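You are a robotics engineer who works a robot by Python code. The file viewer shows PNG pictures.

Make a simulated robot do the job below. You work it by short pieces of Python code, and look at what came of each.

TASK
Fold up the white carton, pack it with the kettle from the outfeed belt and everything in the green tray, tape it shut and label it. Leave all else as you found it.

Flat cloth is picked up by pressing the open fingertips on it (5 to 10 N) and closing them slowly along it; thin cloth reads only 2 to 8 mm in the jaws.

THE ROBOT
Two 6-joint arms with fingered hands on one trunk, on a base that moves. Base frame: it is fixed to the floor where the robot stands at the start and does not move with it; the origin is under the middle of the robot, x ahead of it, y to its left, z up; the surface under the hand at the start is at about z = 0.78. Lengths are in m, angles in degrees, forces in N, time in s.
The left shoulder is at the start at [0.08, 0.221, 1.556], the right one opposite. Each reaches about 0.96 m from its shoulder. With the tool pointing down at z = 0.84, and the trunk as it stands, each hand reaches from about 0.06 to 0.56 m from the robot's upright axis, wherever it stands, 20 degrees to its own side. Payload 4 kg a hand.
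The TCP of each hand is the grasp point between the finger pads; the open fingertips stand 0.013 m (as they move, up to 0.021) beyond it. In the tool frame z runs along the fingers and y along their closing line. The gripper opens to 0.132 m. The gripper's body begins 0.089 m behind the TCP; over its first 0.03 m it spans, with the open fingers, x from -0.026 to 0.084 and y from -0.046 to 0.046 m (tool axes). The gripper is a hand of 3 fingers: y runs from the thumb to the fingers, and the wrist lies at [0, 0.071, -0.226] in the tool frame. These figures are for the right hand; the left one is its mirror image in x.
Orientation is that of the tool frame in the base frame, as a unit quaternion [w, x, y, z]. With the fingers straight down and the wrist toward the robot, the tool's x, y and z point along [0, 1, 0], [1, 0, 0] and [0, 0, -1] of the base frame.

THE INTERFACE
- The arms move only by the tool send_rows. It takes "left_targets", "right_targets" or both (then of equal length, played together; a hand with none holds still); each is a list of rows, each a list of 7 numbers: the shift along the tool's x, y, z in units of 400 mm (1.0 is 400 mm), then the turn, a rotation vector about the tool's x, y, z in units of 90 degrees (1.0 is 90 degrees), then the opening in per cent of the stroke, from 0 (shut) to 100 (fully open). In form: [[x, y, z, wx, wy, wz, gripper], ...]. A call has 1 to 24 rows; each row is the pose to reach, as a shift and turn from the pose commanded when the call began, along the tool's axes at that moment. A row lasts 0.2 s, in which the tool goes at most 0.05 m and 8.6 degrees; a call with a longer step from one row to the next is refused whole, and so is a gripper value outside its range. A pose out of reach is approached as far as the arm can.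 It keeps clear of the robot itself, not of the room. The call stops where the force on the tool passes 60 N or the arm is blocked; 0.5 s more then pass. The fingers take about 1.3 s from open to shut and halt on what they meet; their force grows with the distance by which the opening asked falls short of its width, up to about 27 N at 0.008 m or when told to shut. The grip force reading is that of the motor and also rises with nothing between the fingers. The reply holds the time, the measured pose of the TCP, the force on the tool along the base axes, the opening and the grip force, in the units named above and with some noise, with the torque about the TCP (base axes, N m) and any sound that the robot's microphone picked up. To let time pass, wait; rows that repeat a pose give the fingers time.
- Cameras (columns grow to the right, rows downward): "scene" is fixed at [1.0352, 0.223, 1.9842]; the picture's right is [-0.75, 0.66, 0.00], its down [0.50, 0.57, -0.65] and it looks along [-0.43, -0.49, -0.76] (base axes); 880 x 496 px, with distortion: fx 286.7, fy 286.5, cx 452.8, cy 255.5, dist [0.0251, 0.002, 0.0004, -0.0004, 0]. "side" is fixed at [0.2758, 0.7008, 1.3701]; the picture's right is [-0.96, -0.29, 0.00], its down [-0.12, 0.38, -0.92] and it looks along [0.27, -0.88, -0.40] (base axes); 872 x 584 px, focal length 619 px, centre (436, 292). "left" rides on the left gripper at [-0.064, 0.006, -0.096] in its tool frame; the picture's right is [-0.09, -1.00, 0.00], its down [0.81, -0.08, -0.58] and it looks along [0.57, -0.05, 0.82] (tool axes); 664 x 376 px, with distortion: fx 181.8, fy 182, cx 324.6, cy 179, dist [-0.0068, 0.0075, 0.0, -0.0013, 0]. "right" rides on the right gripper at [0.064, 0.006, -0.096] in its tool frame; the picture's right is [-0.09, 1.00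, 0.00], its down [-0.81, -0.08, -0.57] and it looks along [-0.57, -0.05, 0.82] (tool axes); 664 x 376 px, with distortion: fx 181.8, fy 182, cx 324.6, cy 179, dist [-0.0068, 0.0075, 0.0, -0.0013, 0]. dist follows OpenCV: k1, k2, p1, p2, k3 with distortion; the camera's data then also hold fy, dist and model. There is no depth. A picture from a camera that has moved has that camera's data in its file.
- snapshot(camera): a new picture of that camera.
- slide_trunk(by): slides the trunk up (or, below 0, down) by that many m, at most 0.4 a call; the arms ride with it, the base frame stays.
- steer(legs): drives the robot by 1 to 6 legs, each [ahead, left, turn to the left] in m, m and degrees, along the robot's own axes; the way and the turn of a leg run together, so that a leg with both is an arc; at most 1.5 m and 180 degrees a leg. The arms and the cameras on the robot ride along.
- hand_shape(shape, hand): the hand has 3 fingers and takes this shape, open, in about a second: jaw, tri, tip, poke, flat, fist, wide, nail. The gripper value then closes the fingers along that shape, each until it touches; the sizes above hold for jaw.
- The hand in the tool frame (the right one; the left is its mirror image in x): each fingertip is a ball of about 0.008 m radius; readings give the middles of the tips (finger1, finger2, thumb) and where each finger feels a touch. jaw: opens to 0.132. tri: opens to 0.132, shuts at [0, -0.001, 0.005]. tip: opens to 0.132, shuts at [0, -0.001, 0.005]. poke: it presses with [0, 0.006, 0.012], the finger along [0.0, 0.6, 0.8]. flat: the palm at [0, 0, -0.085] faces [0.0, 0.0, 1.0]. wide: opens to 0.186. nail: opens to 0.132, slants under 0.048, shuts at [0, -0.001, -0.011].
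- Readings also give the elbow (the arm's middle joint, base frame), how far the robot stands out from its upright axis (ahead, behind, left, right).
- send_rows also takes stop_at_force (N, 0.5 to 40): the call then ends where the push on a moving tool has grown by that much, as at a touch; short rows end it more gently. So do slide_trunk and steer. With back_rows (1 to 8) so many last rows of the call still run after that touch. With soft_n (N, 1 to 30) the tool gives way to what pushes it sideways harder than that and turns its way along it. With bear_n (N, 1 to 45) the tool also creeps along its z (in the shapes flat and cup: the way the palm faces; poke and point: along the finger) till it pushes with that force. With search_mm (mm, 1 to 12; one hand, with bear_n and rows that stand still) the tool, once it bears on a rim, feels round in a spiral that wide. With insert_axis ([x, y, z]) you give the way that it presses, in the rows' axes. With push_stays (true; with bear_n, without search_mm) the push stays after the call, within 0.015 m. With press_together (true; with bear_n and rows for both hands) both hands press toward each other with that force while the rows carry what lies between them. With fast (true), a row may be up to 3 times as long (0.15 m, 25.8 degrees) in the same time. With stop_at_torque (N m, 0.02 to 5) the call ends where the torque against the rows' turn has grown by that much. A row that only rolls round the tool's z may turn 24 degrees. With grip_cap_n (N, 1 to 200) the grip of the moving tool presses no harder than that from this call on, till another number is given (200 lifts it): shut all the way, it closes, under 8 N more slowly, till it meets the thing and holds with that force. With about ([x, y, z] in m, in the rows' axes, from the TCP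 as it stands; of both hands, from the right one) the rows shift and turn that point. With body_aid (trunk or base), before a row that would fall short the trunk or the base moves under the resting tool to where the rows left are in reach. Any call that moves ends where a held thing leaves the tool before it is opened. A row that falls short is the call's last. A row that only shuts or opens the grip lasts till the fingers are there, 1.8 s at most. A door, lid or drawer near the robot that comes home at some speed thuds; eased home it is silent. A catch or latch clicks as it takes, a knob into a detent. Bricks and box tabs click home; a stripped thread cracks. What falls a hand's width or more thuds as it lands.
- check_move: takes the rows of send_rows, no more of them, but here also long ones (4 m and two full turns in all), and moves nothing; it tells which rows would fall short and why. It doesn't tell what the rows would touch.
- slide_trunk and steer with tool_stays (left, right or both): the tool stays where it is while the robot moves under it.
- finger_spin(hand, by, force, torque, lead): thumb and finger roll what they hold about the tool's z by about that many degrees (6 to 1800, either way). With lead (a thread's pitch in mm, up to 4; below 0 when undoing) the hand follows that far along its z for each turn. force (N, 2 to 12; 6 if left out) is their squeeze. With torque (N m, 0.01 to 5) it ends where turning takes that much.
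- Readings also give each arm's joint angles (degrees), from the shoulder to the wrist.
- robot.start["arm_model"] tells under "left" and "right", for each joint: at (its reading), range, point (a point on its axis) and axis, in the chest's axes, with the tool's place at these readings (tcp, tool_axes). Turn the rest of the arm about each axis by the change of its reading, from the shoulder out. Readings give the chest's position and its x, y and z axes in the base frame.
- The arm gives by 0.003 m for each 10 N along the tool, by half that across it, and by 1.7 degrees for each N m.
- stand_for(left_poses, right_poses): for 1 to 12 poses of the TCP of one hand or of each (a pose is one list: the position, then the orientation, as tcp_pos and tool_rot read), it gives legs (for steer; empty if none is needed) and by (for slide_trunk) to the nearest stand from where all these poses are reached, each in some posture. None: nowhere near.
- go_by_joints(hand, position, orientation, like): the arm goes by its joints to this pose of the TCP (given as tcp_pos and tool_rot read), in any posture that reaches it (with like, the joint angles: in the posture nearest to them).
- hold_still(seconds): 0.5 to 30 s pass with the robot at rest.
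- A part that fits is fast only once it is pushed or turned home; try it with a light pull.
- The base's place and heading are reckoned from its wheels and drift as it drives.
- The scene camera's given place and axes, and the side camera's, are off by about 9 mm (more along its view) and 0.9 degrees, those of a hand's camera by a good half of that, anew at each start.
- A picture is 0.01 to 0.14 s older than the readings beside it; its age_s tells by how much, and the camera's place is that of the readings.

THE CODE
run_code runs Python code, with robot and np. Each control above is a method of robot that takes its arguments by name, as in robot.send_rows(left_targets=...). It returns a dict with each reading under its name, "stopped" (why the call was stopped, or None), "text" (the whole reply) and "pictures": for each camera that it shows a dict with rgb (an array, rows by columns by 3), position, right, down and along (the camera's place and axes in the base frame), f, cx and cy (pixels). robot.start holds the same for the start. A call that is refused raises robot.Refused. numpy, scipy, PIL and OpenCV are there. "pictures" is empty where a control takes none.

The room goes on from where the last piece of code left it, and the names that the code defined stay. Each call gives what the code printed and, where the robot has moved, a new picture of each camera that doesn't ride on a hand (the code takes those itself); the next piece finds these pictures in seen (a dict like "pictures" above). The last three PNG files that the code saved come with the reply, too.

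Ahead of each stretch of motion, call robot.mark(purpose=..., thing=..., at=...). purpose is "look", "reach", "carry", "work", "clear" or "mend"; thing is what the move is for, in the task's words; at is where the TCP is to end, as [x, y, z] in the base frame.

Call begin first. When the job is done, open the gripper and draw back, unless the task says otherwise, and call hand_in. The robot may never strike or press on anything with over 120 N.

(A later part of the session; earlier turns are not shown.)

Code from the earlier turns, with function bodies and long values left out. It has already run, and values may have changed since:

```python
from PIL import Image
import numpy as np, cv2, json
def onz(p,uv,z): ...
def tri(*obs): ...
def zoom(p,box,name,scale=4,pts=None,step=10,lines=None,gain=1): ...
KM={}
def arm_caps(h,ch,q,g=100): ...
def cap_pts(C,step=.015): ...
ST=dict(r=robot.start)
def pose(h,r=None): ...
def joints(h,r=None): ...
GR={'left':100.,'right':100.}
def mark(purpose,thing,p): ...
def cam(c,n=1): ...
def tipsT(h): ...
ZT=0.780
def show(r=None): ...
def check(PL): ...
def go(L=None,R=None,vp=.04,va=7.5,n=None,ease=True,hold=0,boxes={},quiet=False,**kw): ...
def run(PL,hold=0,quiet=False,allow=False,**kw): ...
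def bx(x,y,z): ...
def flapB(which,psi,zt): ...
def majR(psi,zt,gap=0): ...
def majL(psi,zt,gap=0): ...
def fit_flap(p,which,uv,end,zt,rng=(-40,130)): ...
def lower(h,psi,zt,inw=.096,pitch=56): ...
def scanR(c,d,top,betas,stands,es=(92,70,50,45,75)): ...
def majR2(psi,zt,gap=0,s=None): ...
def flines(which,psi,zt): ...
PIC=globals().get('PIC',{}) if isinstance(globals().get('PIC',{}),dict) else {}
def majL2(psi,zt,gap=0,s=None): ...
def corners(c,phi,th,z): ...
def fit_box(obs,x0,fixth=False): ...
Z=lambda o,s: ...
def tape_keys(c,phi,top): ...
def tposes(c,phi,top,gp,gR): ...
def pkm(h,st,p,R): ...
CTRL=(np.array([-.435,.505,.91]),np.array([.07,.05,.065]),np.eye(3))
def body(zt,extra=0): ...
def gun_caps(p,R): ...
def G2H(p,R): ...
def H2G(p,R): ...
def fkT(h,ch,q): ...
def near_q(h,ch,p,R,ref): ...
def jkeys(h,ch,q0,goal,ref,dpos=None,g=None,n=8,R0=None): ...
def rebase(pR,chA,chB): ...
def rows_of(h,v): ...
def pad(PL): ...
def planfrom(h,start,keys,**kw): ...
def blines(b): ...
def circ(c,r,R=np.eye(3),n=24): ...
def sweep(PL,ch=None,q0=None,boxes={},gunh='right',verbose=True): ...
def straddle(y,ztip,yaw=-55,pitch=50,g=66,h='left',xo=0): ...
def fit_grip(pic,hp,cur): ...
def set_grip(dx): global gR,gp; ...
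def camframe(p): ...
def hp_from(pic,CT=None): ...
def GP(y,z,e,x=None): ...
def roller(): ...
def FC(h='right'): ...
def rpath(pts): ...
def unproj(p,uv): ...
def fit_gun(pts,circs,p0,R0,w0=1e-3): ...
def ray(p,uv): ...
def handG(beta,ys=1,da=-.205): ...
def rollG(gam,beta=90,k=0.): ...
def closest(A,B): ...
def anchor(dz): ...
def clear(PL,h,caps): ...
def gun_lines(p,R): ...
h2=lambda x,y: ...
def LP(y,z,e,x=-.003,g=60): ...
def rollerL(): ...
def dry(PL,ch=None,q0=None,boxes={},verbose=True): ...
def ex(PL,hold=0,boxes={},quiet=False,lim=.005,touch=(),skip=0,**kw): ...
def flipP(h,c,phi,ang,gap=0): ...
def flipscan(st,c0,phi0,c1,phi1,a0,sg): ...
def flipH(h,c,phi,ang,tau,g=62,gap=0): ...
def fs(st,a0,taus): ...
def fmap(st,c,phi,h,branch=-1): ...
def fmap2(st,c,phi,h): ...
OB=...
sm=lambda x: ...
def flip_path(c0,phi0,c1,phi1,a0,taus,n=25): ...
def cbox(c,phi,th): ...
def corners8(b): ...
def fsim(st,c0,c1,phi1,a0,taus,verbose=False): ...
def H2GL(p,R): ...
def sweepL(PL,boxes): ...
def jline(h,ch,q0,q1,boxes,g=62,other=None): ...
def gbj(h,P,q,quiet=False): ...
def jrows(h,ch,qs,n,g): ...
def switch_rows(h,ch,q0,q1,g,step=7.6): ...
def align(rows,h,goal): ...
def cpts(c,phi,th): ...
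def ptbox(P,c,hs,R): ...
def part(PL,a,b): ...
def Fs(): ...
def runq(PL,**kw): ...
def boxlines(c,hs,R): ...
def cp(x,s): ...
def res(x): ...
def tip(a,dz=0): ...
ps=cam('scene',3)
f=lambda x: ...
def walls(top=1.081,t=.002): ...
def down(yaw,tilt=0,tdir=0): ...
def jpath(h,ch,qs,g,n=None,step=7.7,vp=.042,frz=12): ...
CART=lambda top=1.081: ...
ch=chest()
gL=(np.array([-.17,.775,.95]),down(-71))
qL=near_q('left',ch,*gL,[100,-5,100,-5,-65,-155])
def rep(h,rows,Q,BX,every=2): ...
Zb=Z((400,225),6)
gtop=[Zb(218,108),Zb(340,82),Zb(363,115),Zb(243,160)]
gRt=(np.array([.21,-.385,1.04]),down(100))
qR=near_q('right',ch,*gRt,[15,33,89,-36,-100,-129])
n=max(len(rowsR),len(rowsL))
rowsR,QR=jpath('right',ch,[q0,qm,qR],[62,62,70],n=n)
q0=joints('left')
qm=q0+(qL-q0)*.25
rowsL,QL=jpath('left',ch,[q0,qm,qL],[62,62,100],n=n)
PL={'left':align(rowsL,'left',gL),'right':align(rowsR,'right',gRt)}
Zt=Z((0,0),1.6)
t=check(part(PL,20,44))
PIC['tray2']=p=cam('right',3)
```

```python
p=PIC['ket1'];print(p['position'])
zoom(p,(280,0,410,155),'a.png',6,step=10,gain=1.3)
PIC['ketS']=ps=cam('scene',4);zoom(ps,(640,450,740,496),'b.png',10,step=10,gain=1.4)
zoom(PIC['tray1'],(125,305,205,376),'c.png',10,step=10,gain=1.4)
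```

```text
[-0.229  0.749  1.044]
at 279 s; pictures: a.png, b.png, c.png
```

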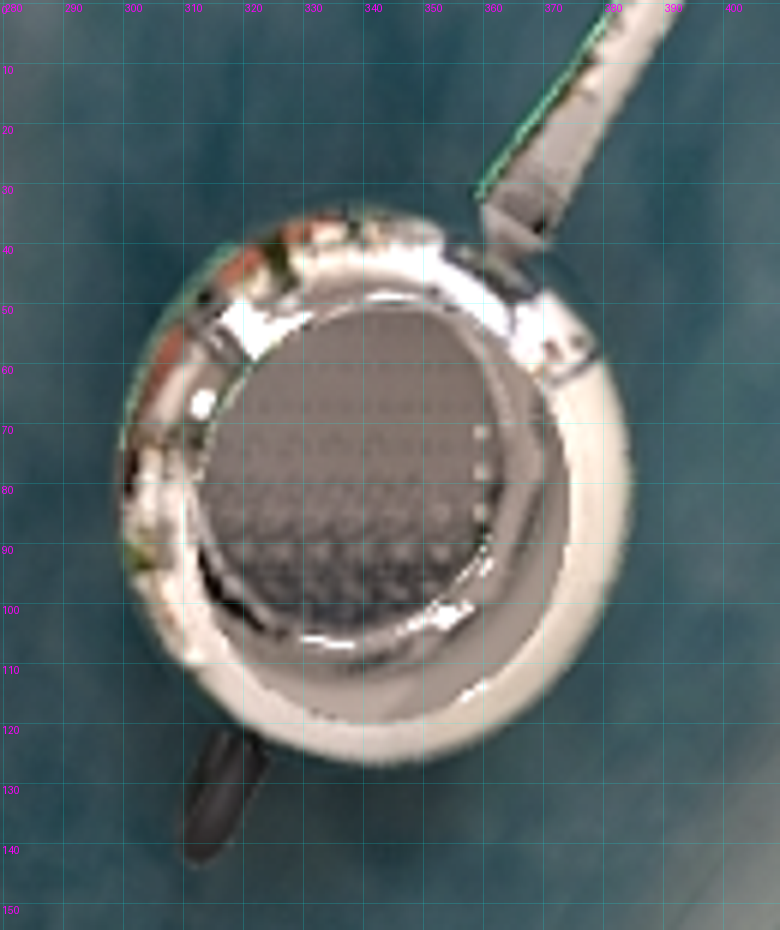

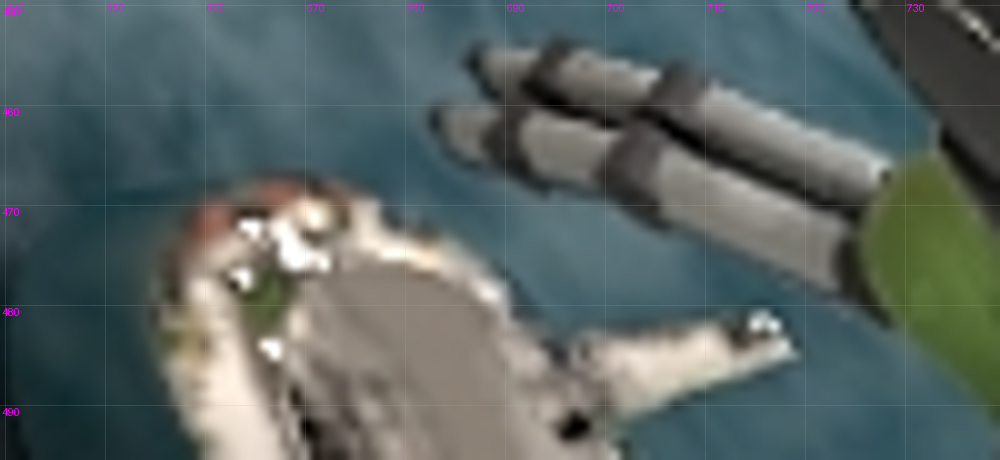

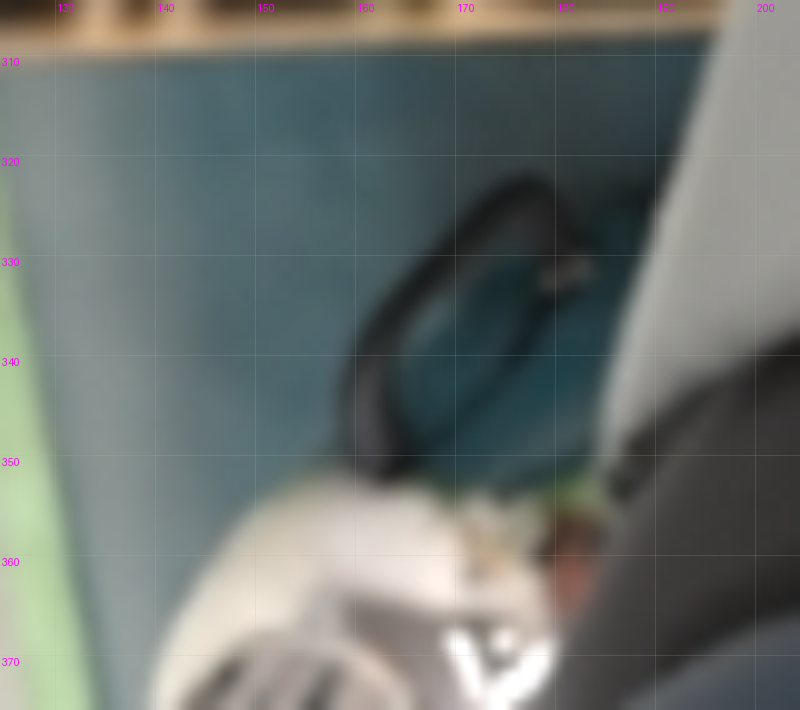

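```python
Zk=Z((280,0),6)
rim=[Zk(*a) for a in[(190,490),(215,390),(290,320),(390,293),(490,320),(555,410),(572,500),(548,600),(480,685),(370,722),(270,690),(205,590)]]
sil=[Zk(*a) for a in[(115,470),(140,345),(215,255),(350,205),(560,290),(615,390),(632,490),(600,620),(520,712),(380,766),(240,725),(150,610)]]
def fitc(P):
    P=np.array(P)[:,:2];A=np.c_[2*P,np.ones(len(P))];s=np.linalg.lstsq(A,(P**2).sum(1),rcond=None)[0];c=s[:2];r=np.sqrt(s[2]+c@c);return c,r,np.abs(np.linalg.norm(P-c,axis=1)-r).max()
def circL(c,r,z,n=24): 
    P=[np.array([c[0]+r*np.cos(a),c[1]+r*np.sin(a),z]) for a in np.linspace(0,2*np.pi,n+1)];return list(zip(P[:-1],P[1:]))
ims=[]
for z in(.735,.75,.765):
    c,r,e=fitc([onz(p,uv,z) for uv in rim]);c2,r2,e2=fitc([onz(p,uv,z-.025) for uv in sil]);print(z,c.round(4),round(r,4),round(e,4),c2.round(4),round(r2,4),round(e2,4))
    ls=circL(c,r,z)+circL(c2,r2,z-.025)+circL(c2,r2,.615)
    ims.append((zoom(ps,(635,455,730,496),None,7,step=0,gain=1.5,lines=ls),zoom(PIC['tray1'],(130,315,205,376),None,4.7,step=0,gain=1.5,lines=ls)))
W_=ims[0][0].width+ims[0][1].width;H_=ims[0][0].height
im=Image.new('RGB',(W_,H_*3))
for i,(a,b) in enumerate(ims): im.paste(a,(0,i*H_));im.paste(b,(a.width,i*H_))
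im.save('a.png')
print('handle tip',tri((p,Zk(200,862)),(PIC['tray1'],(170,329))), 'spout base',tri((p,Zk(520,215)),(ps,(698,488))))
```

```text
0.735 [-0.199  0.795] 0.0491 0.0016 [-0.198  0.796] 0.0699 0.0031
0.75 [-0.201  0.793] 0.0468 0.0016 [-0.2    0.794] 0.0667 0.003
0.765 [-0.202  0.791] 0.0444 0.0015 [-0.201  0.792] 0.0636 0.0029
handle tip (array([-0.07 ,  0.79 ,  0.659]), [0.0093, 0.0093]) spout base (array([-0.272,  0.798,  0.702]), [0.0017, 0.0017])
at 279 s; pictures: a.png
```

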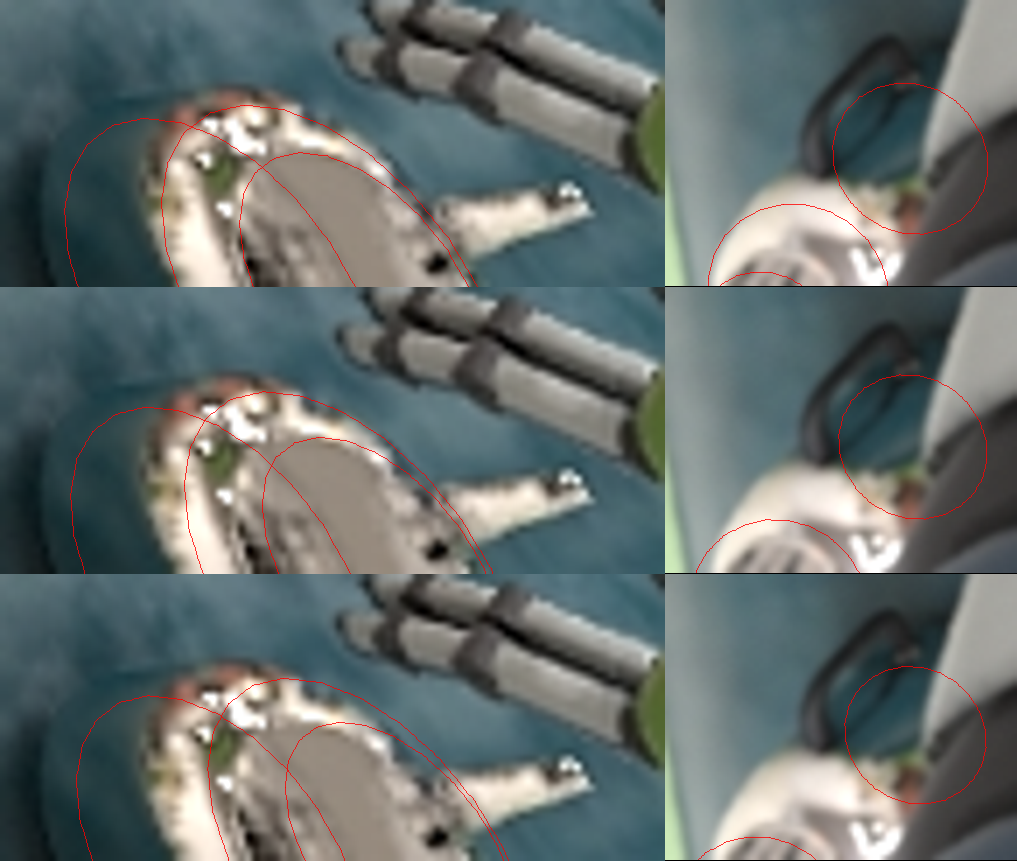

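```python
mark('reach','kettle',[-.199,.795,.69])
r=robot.hand_shape(shape='wide',hand='left');ST['r']=r;GR['left']=100
print([l for l in r['text'].split('\n') if l.startswith(('left_fing','left_shape','left_grip'))])
r=go(L=[(np.array([-.199,.795,.80]),down(-71),100)],boxes=dict(ctrl=CTRL))
PIC['ket2']=p2=cam('left',3);zoom(p2,(0,0,664,376),'a.png',1.6,step=0)
print(p2['position'])
```

```text
['left_grip_width: 0.1842', 'left_grip_force: 0.1', 'left_shape: wide', 'left_fingertips: [[-0.0125, 0.1007, -0.0122], [0.0119, 0.0991, -0.0106], [-0.0003, -0.1029, -0.0141]]']
left n 6 err 0.0000 margin [ 10.  65.  26. 147.  31.  15.] min|j6| 61 step 6 end [  97.   -1.   99.  -16.  -61. -154.]
  arms 0.332@5 {'table_l': (0.234, 0), 'ctrl_l': (0.109, 0)}
left [-0.201  0.794  0.801] z [-0.    0.01 -1.  ] y [ 0.33 -0.95 -0.01] F [-0.2 -0.1  0.7]  T [ 0.01 -0.02 -0.01] w 0.1842 gf 0.1 q [  98.   -1.   99.  -16.  -61. -155.]
right [ 0.211 -0.385  1.038] z [ 0.  0. -1.] y [-0.17  0.99  0.  ] F [-0.4 -0.7  0.2]  T [-0.01  0.02  0.01] w 0.0922 gf 0.1 q [  17.   31.   96.  -31.  -99. -139.]
t 282.0 []
[-0.258  0.77   0.894]
at 282 s; pictures: scene, side, a.png
```

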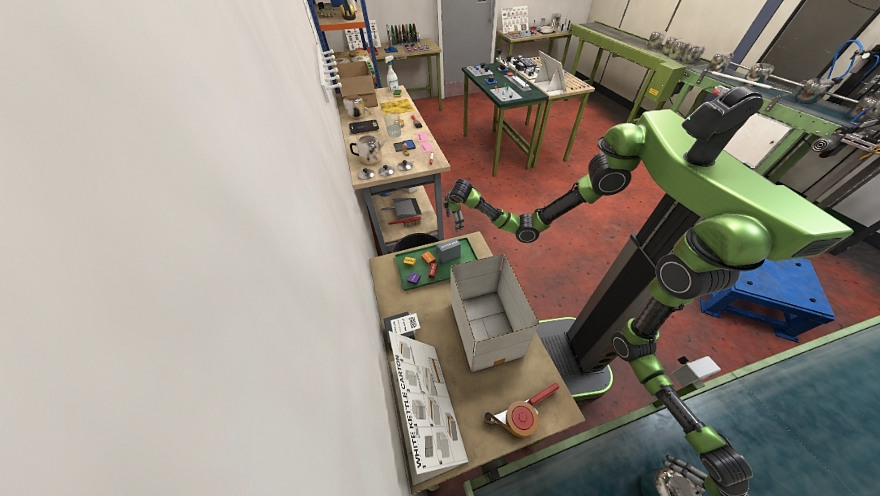

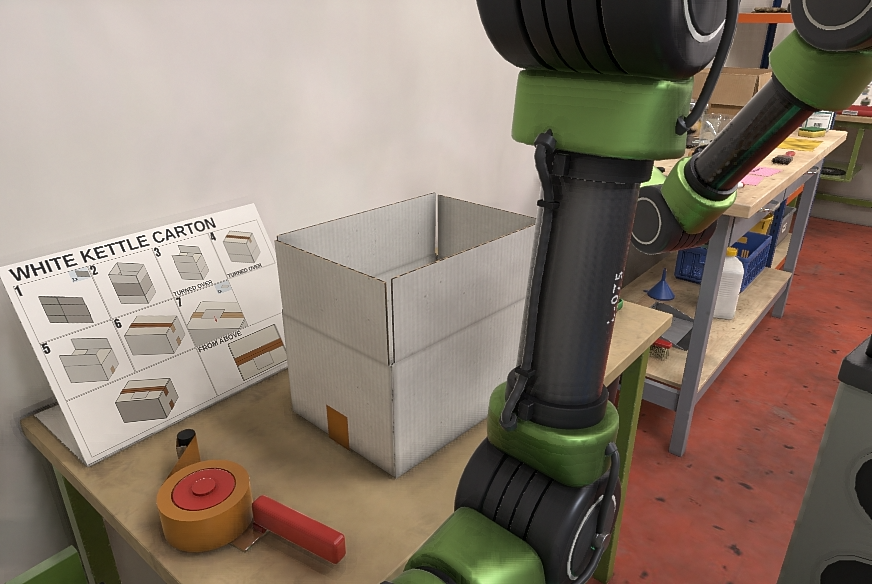

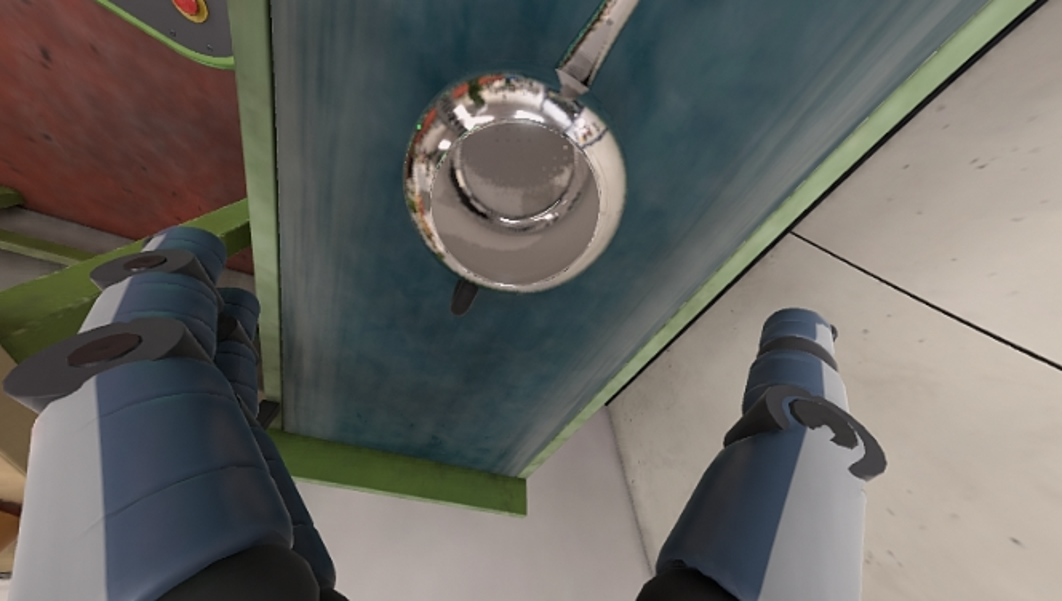

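```python
zoom(p2,(245,0,410,205),'a.png',5,step=10,gain=1.2)
zoom(PIC['ket1'],(180,150,420,300),'b.png',4,step=10,gain=1.2)
zoom(p2,(140,200,400,340),'c.png',4,step=10,gain=1.2)
```

```text
at 282 s; pictures: a.png, b.png, c.png
```

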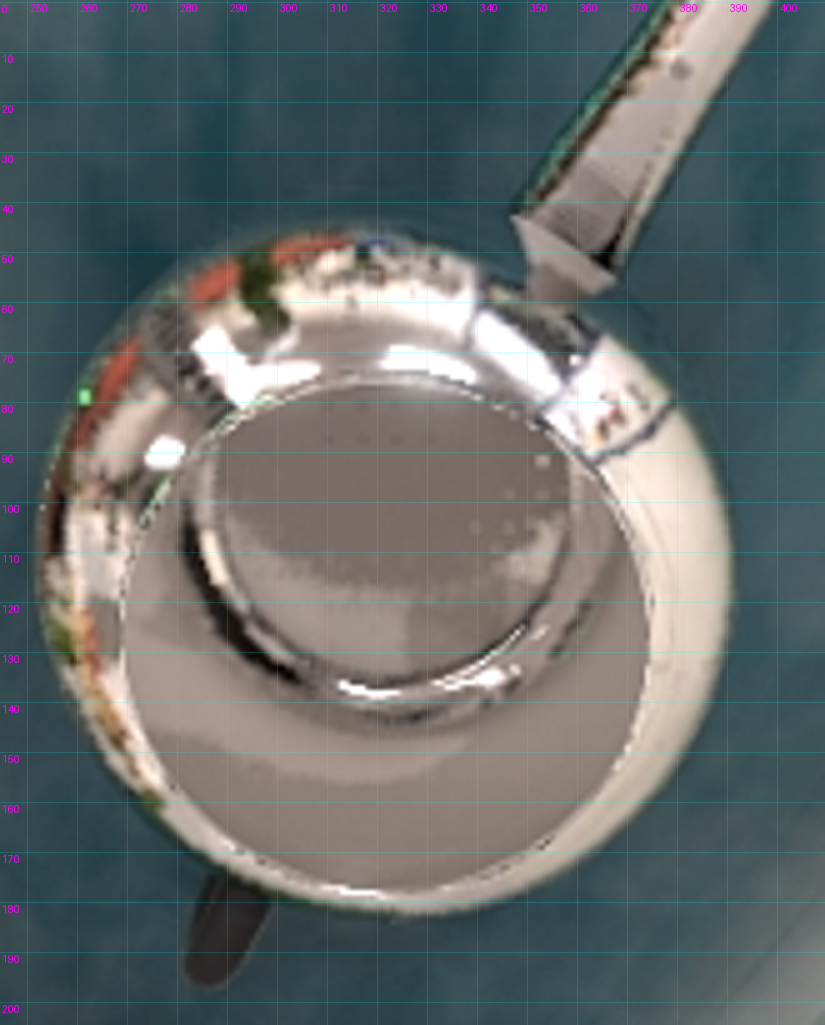

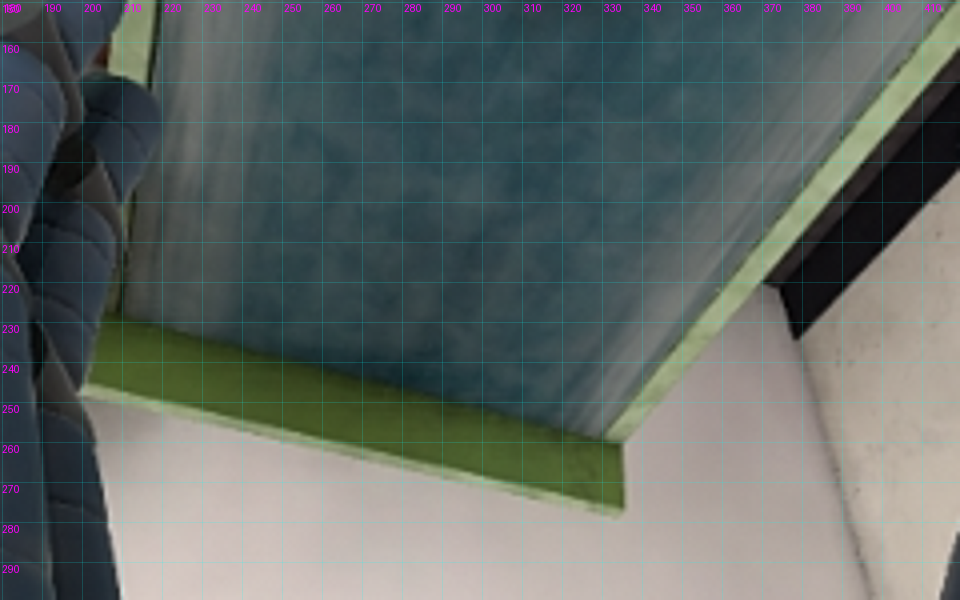

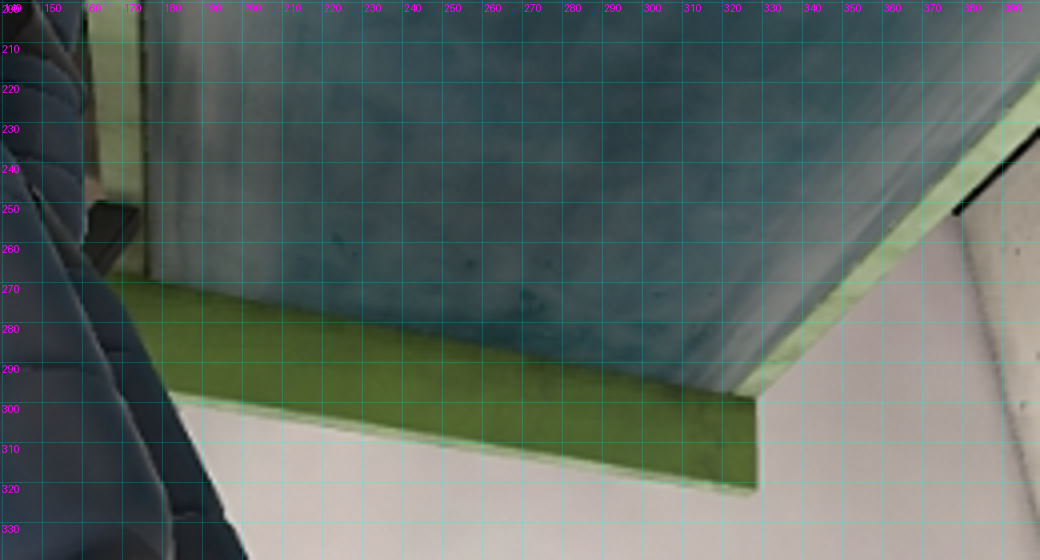

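```python
p1=PIC['ket1'];Z2=Z((245,0),5)
rim2=[Z2(*a) for a in[(122,630),(150,510),(240,412),(375,375),(520,408),(620,500),(652,620),(630,745),(545,850),(400,897),(250,865),(160,770)]]
sil2=[Z2(*a) for a in[(36,570),(60,420),(150,290),(340,222),(500,255),(660,375),(725,510),(732,620),(680,765),(560,875),(410,914),(160,815),(70,700)]]
for z in np.arange(.66,.76,.01):
    a=fitc([onz(p1,uv,z) for uv in rim]);b=fitc([onz(p2,uv,z) for uv in rim2]);c=fitc([onz(p1,uv,z) for uv in sil]);d=fitc([onz(p2,uv,z) for uv in sil2])
    print(round(z,2),'rim',a[0].round(4),round(a[1],4),b[0].round(4),round(b[1],4),' sil',c[0].round(4),round(c[1],4),d[0].round(4),round(d[1],4))
print('handle',tri((p1,Zk(198,865)),(p2,Z2(208,988))))
print('spout root',tri((p1,Zk(480,203)),(p2,Z2(512,215))),tri((p1,Zk(552,245)),(p2,Z2(616,283))))
Zb1=Z((180,150),4);Zc1=Z((140,200),4)
print('belt corners',tri((p1,Zb1(124,315)),(p2,Zc1(149,278))),tri((p1,Zb1(603,436)),(p2,Zc1(730,394))))
print('spout tip',[onz(ps,(717,483),z).round(3) for z in(.72,.735,.75)])
```

```text
0.66 rim [-0.192  0.806] 0.0611 [-0.172  0.807] 0.0715  sil [-0.194  0.803] 0.0803 [-0.182  0.802] 0.0889
0.67 rim [-0.193  0.805] 0.0595 [-0.176  0.805] 0.0684  sil [-0.195  0.802] 0.0782 [-0.185  0.801] 0.0851
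0.68 rim [-0.194  0.803] 0.0579 [-0.18   0.803] 0.0653  sil [-0.196  0.8  ] 0.0762 [-0.189  0.8  ] 0.0813
0.69 rim [-0.195  0.802] 0.0563 [-0.183  0.802] 0.0623  sil [-0.196  0.799] 0.0741 [-0.192  0.798] 0.0775
0.7 rim [-0.196  0.8  ] 0.0547 [-0.187  0.8  ] 0.0592  sil [-0.197  0.798] 0.072 [-0.195  0.797] 0.0737
0.71 rim [-0.197  0.799] 0.0531 [-0.191  0.799] 0.0562  sil [-0.198  0.796] 0.0699 [-0.198  0.795] 0.0699
0.72 rim [-0.198  0.797] 0.0515 [-0.194  0.797] 0.0531  sil [-0.199  0.795] 0.0678 [-0.202  0.794] 0.0661
0.73 rim [-0.199  0.796] 0.0499 [-0.198  0.796] 0.05  sil [-0.2    0.793] 0.0657 [-0.205  0.793] 0.0623
0.74 rim [-0.2    0.794] 0.0484 [-0.202  0.794] 0.047  sil [-0.201  0.792] 0.0636 [-0.208  0.791] 0.0584
0.75 rim [-0.201  0.793] 0.0468 [-0.205  0.792] 0.0439  sil [-0.202  0.79 ] 0.0615 [-0.211  0.79 ] 0.0546
handle (array([-0.074,  0.793,  0.689]), [0.0008, 0.0008])
spout root (array([-0.27 ,  0.786,  0.715]), [0.0018, 0.0018]) (array([-0.272,  0.812,  0.686]), [0.0013, 0.0013])
belt corners (array([0.453, 0.58 , 0.581]), [0.003, 0.003]) (array([0.44 , 1.079, 0.591]), [0.0024, 0.0024])
spout tip [array([-0.332,  0.801,  0.72 ]), array([-0.322,  0.798,  0.735]), array([-0.312,  0.796,  0.75 ])]
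at 282 s; pictures: none, as the robot has not moved
```

```python
KC=np.array([-.1985,.796]);ps=PIC['ketS']
ls=circL(KC,.05,.73)+circL(KC,.07,.71)+circL(KC,.075,.60)
a=zoom(ps,(625,455,730,496),None,9,step=0,gain=2.2,lines=ls);b=zoom(ps,(625,455,730,496),None,9,step=0,gain=2.8)
im=Image.new('RGB',(a.width,a.height*2));im.paste(a,(0,0));im.paste(b,(0,a.height));im.save('a.png')
zoom(PIC['ketL2'],(170,0,290,40),'b.png',8,step=0,gain=2,lines=ls)
zoom(PIC['seamS'],(700,30,830,120),'c.png',8,step=0,gain=1.2)
```

```text
at 282 s; pictures: a.png, b.png, c.png
```

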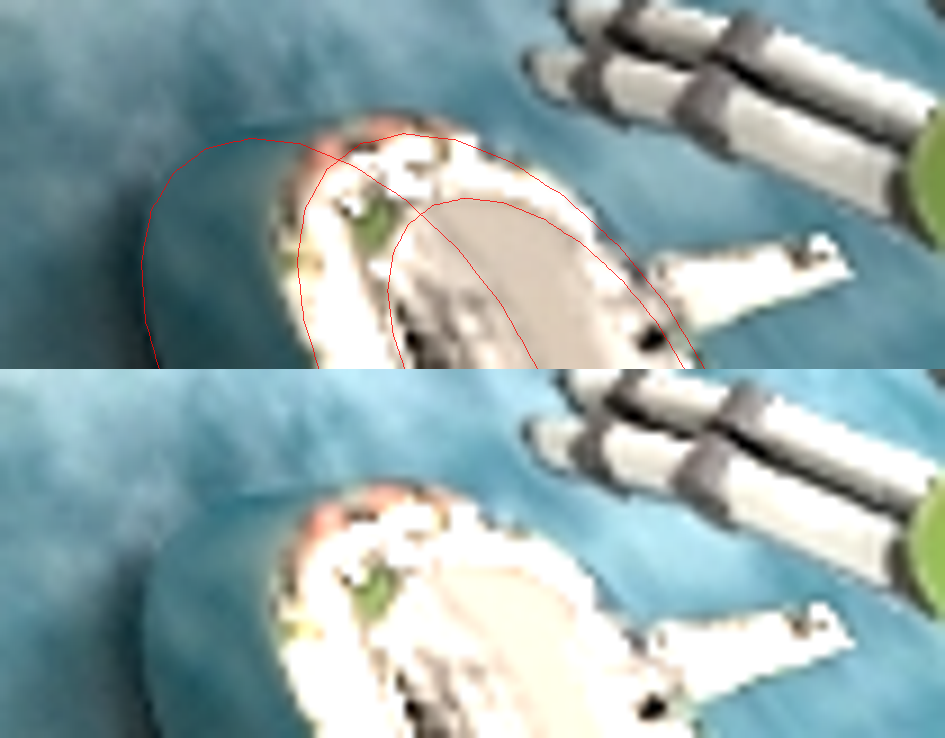

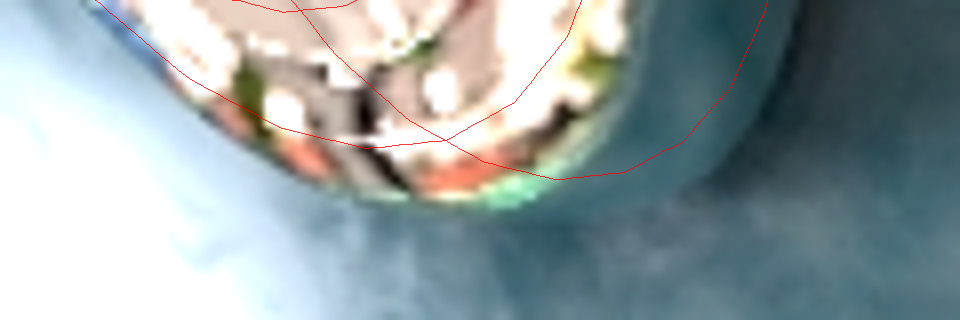

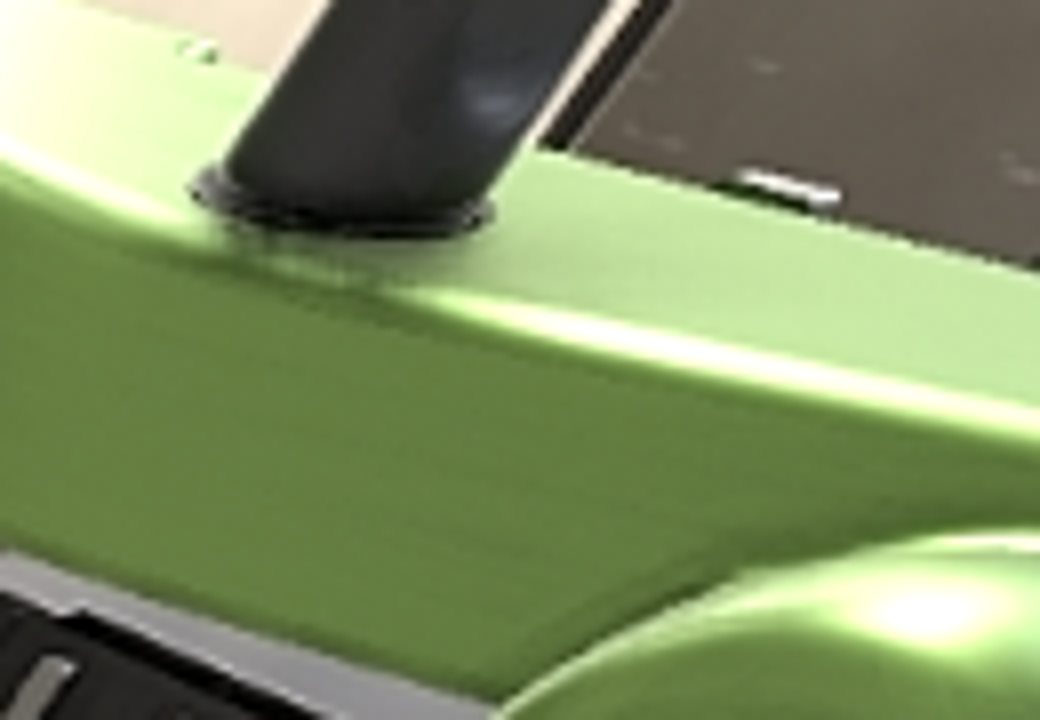

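```python
pL,RL=pose('left')
def toolpt(p,uv,x,pp,RR):
    o=RR.T@(p['position']-pp);d=RR.T@ray(p,uv);return (o+d*(x-o[0])/d[0]).round(4)
T_=tipsT('left') if True else None
print(T_)
zoom(p2,(430,180,570,330),'a.png',6,step=10,pts=T_)
zoom(p2,(0,130,180,280),'b.png',5,step=10,pts=T_)
Zt=Z((0,0),1.6)
print('thumb knuckle',toolpt(p2,Zt(822,422),-.011,pL,RL),'distal',toolpt(p2,Zt(800,345),-.009,pL,RL))
print('finger knuckle',toolpt(p2,Zt(103,350),-.023,pL,RL),'distal',toolpt(p2,Zt(143,263),-.021,pL,RL))
```

```text
[[-0.18   0.695  0.812]
 [-0.157  0.705  0.811]
 [-0.235  0.892  0.815]]
thumb knuckle [-0.011 -0.062 -0.06 ] distal [-0.009 -0.08  -0.035]
finger knuckle [-0.023  0.063 -0.062] distal [-0.021  0.085 -0.036]
at 282 s; pictures: a.png, b.png
```

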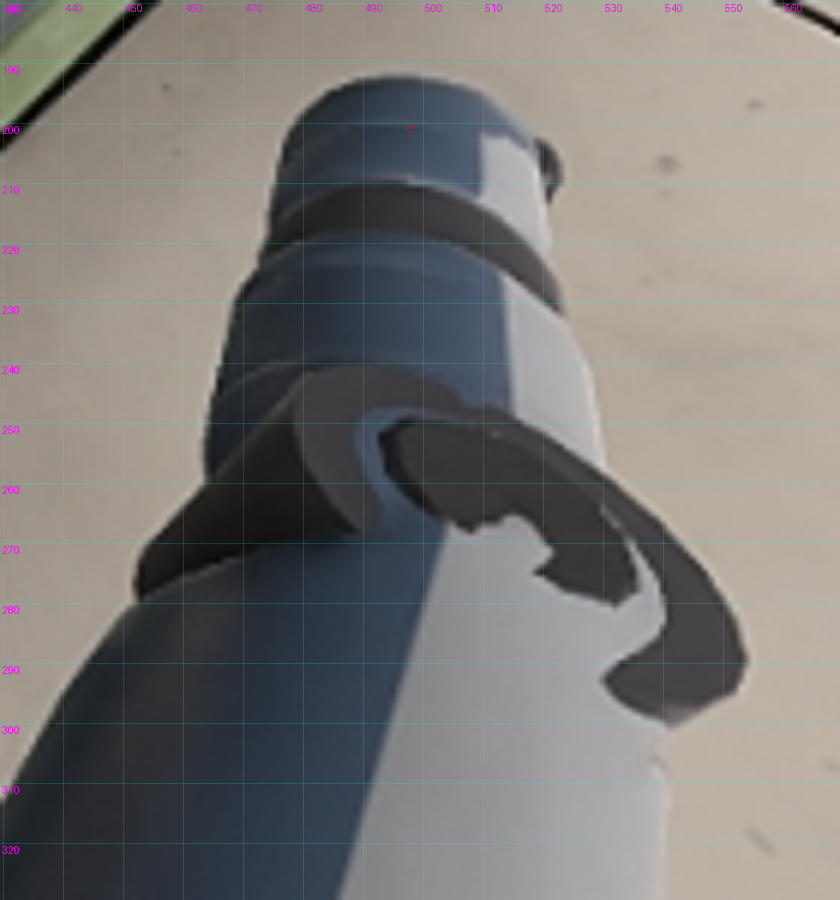

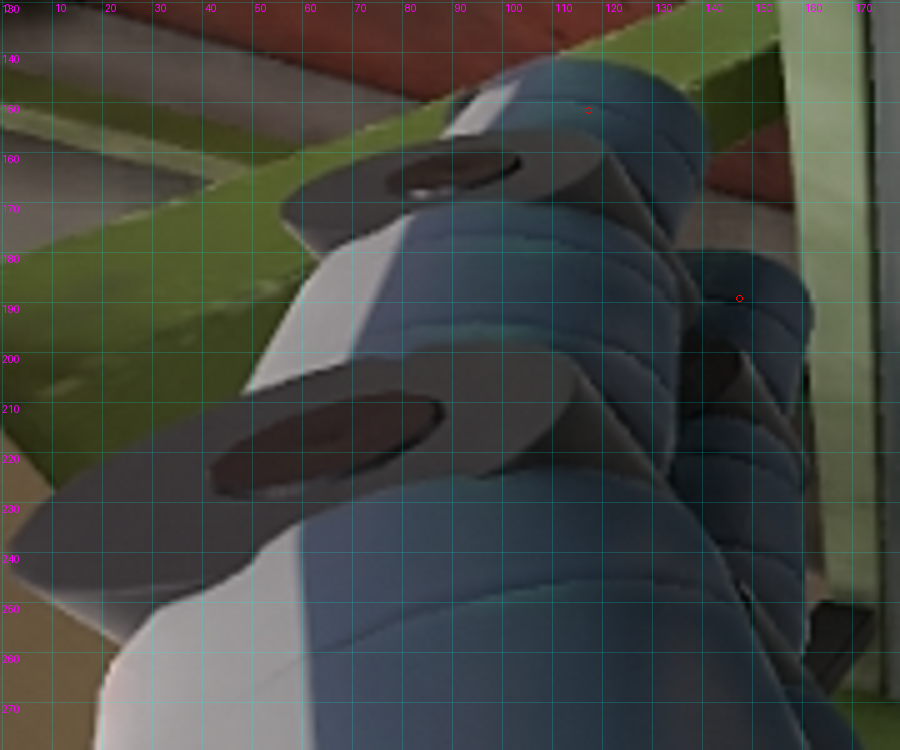

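```python
gk=np.array([-.1975,.7955,.694])
mark('reach','kettle',gk)
r=go(L=[(gk+[0,0,.012],down(-71),100)],vp=.035,boxes=dict(ctrl=CTRL),quiet=True)
F0=np.array(r['left_force']);print(F0);assert np.linalg.norm(F0)<3
r=run({'left':[(gk+[0,0,.003],down(-71),98),(gk,down(-71),92),(gk,down(-71),55),(gk,down(-71),55)]})
print([l for l in r['text'].split('\n') if l.startswith(('left_fing','left_touch'))])
PIC['ket3']=p3=cam('left',3);zoom(p3,(0,0,664,376),'a.png',1.6,step=0)
```

```text
[-0.3  0.2 -0.6]
!! off left 0.0042 0.4
left [-0.201  0.797  0.697] z [ 0.    0.01 -1.  ] y [ 0.33 -0.95 -0.01] F [-1.   2.5  3.3] Fm [-0.08  2.06  2.5 ] T [-0.05 -0.01  0.  ] w 0.135 gf 26.7 q [  97.    1.   79.  -20.  -44. -148.]
right [ 0.211 -0.385  1.037] z [ 0.  0. -1.] y [-0.17  0.99  0.  ] F [ 0.2 -0.5 -0.7] Fm [-0.39  0.03 -0.04] T [-0.    0.01 -0.01] w 0.0922 gf 0.0 q [  17.   31.   96.  -31.  -99. -139.]
t 285.5 ['left_touch: [[-0.0099, 0.0728, 0.0032], [0.0097, 0.0751, 0.004], [-0.001, -0.0647, -0.0167]]']
['left_fingertips: [[-0.0112, 0.0783, 0.0035], [0.0114, 0.0795, 0.0014], [-0.0003, -0.0772, 0.0017]]', 'left_touch: [[-0.0099, 0.0728, 0.0032], [0.0097, 0.0751, 0.004], [-0.001, -0.0647, -0.0167]]']
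at 286 s; pictures: scene, side, a.png
```

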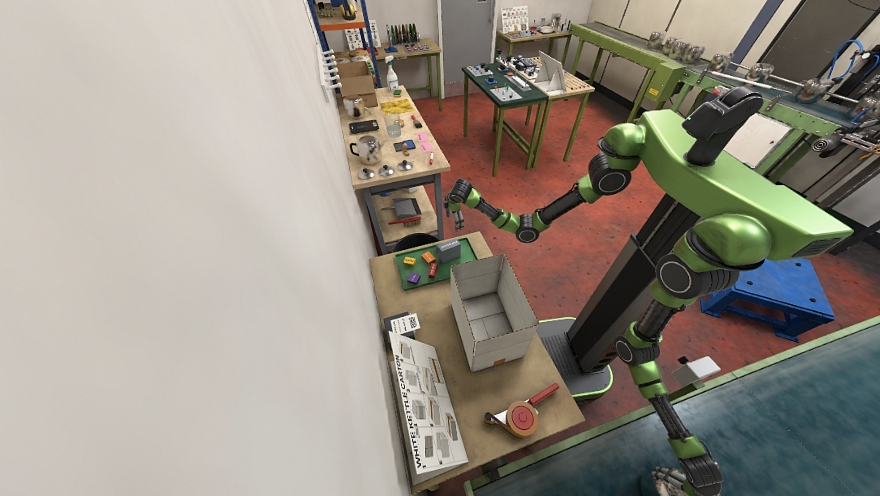

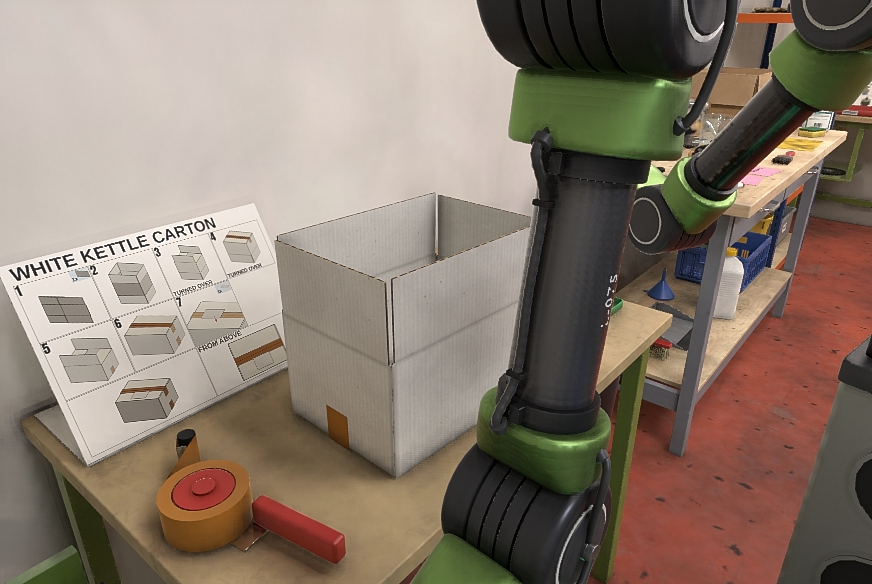

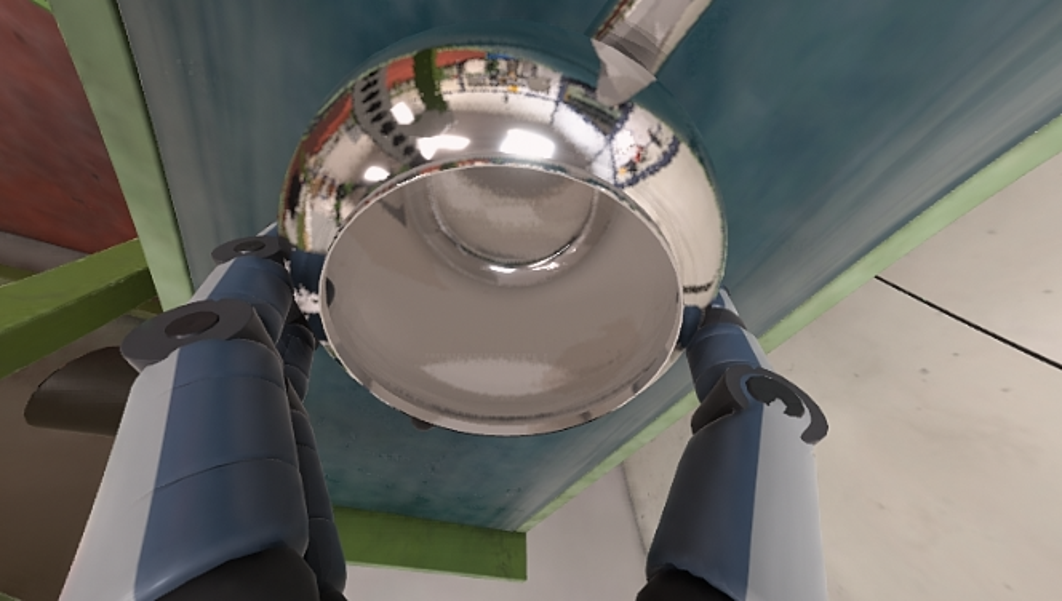

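```python
mark('carry','kettle',bx(0,.04,.895))
r=run({'left':[(gk+[0,0,z],down(-71),55) for z in(.004,.012,.022,.028,.028,.028,.028)]})
print([l for l in r['text'].split('\n') if l.startswith(('left_fing','left_touch'))])
PIC['ket4']=p4=cam('left',3)
a=np.asarray(p3['rgb'],float);b=np.asarray(p4['rgb'],float)
im=np.dstack([a.mean(2),b.mean(2),b.mean(2)]).astype(np.uint8);Image.fromarray(im).resize((1062,601)).save('a.png')
```

```text
left [-0.2    0.796  0.723] z [-0.    0.01 -1.  ] y [ 0.33 -0.95 -0.01] F [-0.2 -0.2 -5.4] Fm [ 0.23 -0.07 -4.09] T [ 0.01 -0.01  0.01] w 0.1312 gf 26.8 q [  97.   -0.   85.  -18.  -48. -150.]
right [ 0.21  -0.384  1.039] z [ 0.  0. -1.] y [-0.17  0.99  0.  ] F [ 0.1 -0.1 -0.3] Fm [-0.18  0.12  0.07] T [0.01 0.   0.  ] w 0.0922 gf 0.0 q [  17.   31.   96.  -31.  -99. -139.]
t 287.0 ['left_touch: [[-0.0107, 0.0689, 0.0034], [0.0091, 0.0697, 0.004], [-0.0007, -0.0697, -0.003]]']
['left_fingertips: [[-0.0121, 0.0751, 0.0051], [0.0116, 0.0744, 0.0053], [0.0, -0.0758, 0.0028]]', 'left_touch: [[-0.0107, 0.0689, 0.0034], [0.0091, 0.0697, 0.004], [-0.0007, -0.0697, -0.003]]']
at 287 s; pictures: scene, side, a.png
```

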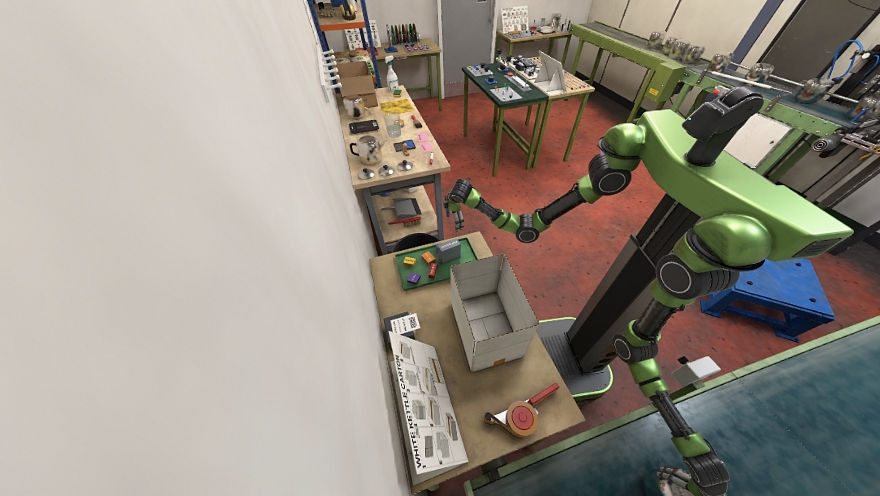

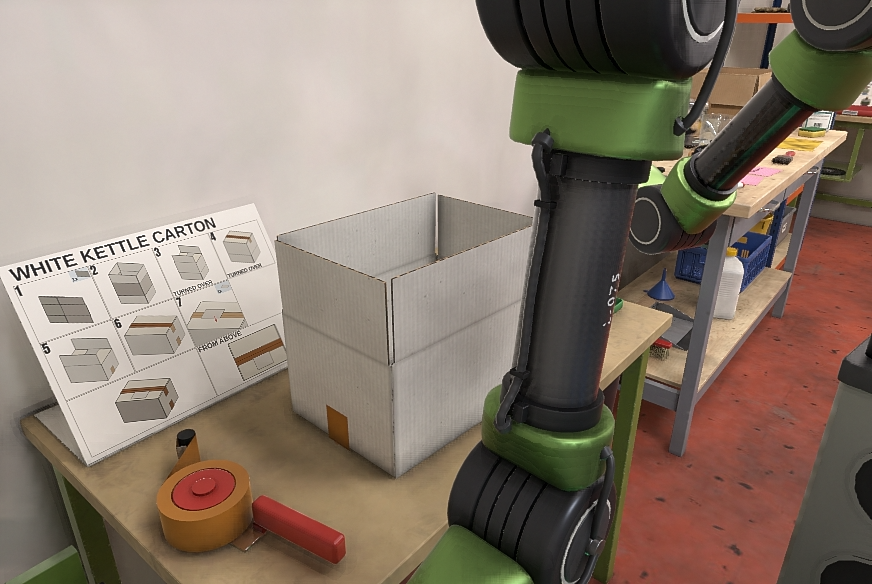

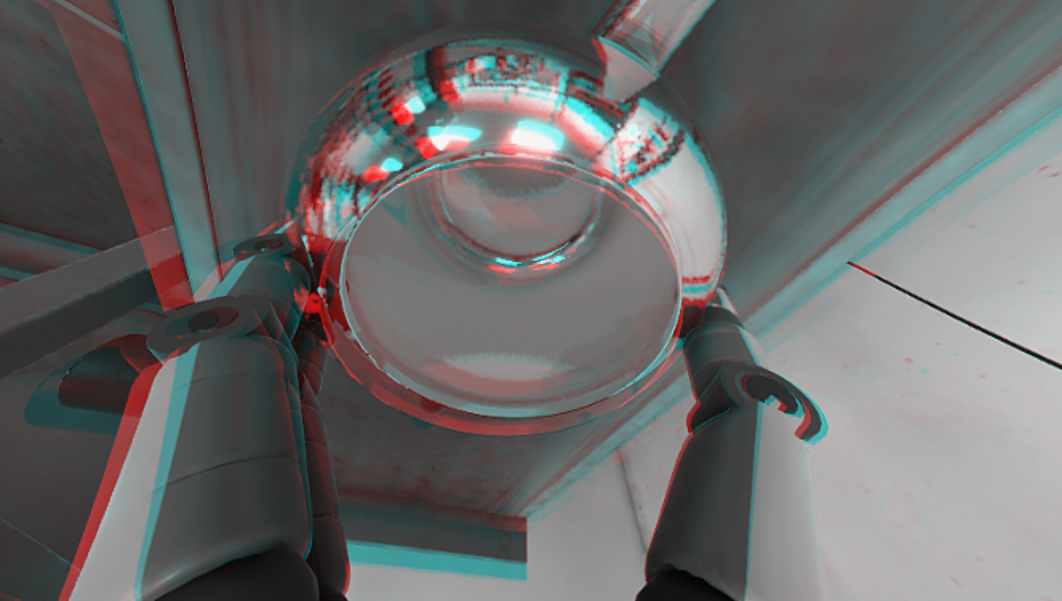

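```python
r=robot.hold_still(seconds=1.5);ST['r']=r;show(r)
PIC['ket5']=p5=cam('left',3)
a=np.asarray(p4['rgb'],float);b=np.asarray(p5['rgb'],float)
im=np.dstack([a.mean(2),b.mean(2),b.mean(2)]).astype(np.uint8);Image.fromarray(im).resize((1062,601)).save('a.png')
zoom(p5,(170,0,470,290),'b.png',3.4,step=20)
```

```text
left [-0.2    0.797  0.723] z [-0.    0.01 -1.  ] y [ 0.33 -0.95 -0.01] F [ 0.6  0.4 -5.2] Fm [-0.06 -0.02 -4.04] T [-0.02  0.06  0.  ] w 0.1303 gf 27.0 q [  97.   -0.   85.  -19.  -48. -150.]
right [ 0.21  -0.385  1.039] z [ 0.  0. -1.] y [-0.17  0.99  0.  ] F [-0.  -0.4 -0.6] Fm [-0.08 -0.18  0.07] T [-0.01 -0.   -0.01] w 0.0922 gf 0.1 q [  17.   31.   96.  -31.  -99. -139.]
t 288.5 ['left_touch: [[-0.0111, 0.0687, 0.0032], [0.0086, 0.0702, 0.0033], [-0.0014, -0.0689, -0.0035]]']
at 289 s; pictures: scene, side, a.png, b.png
```

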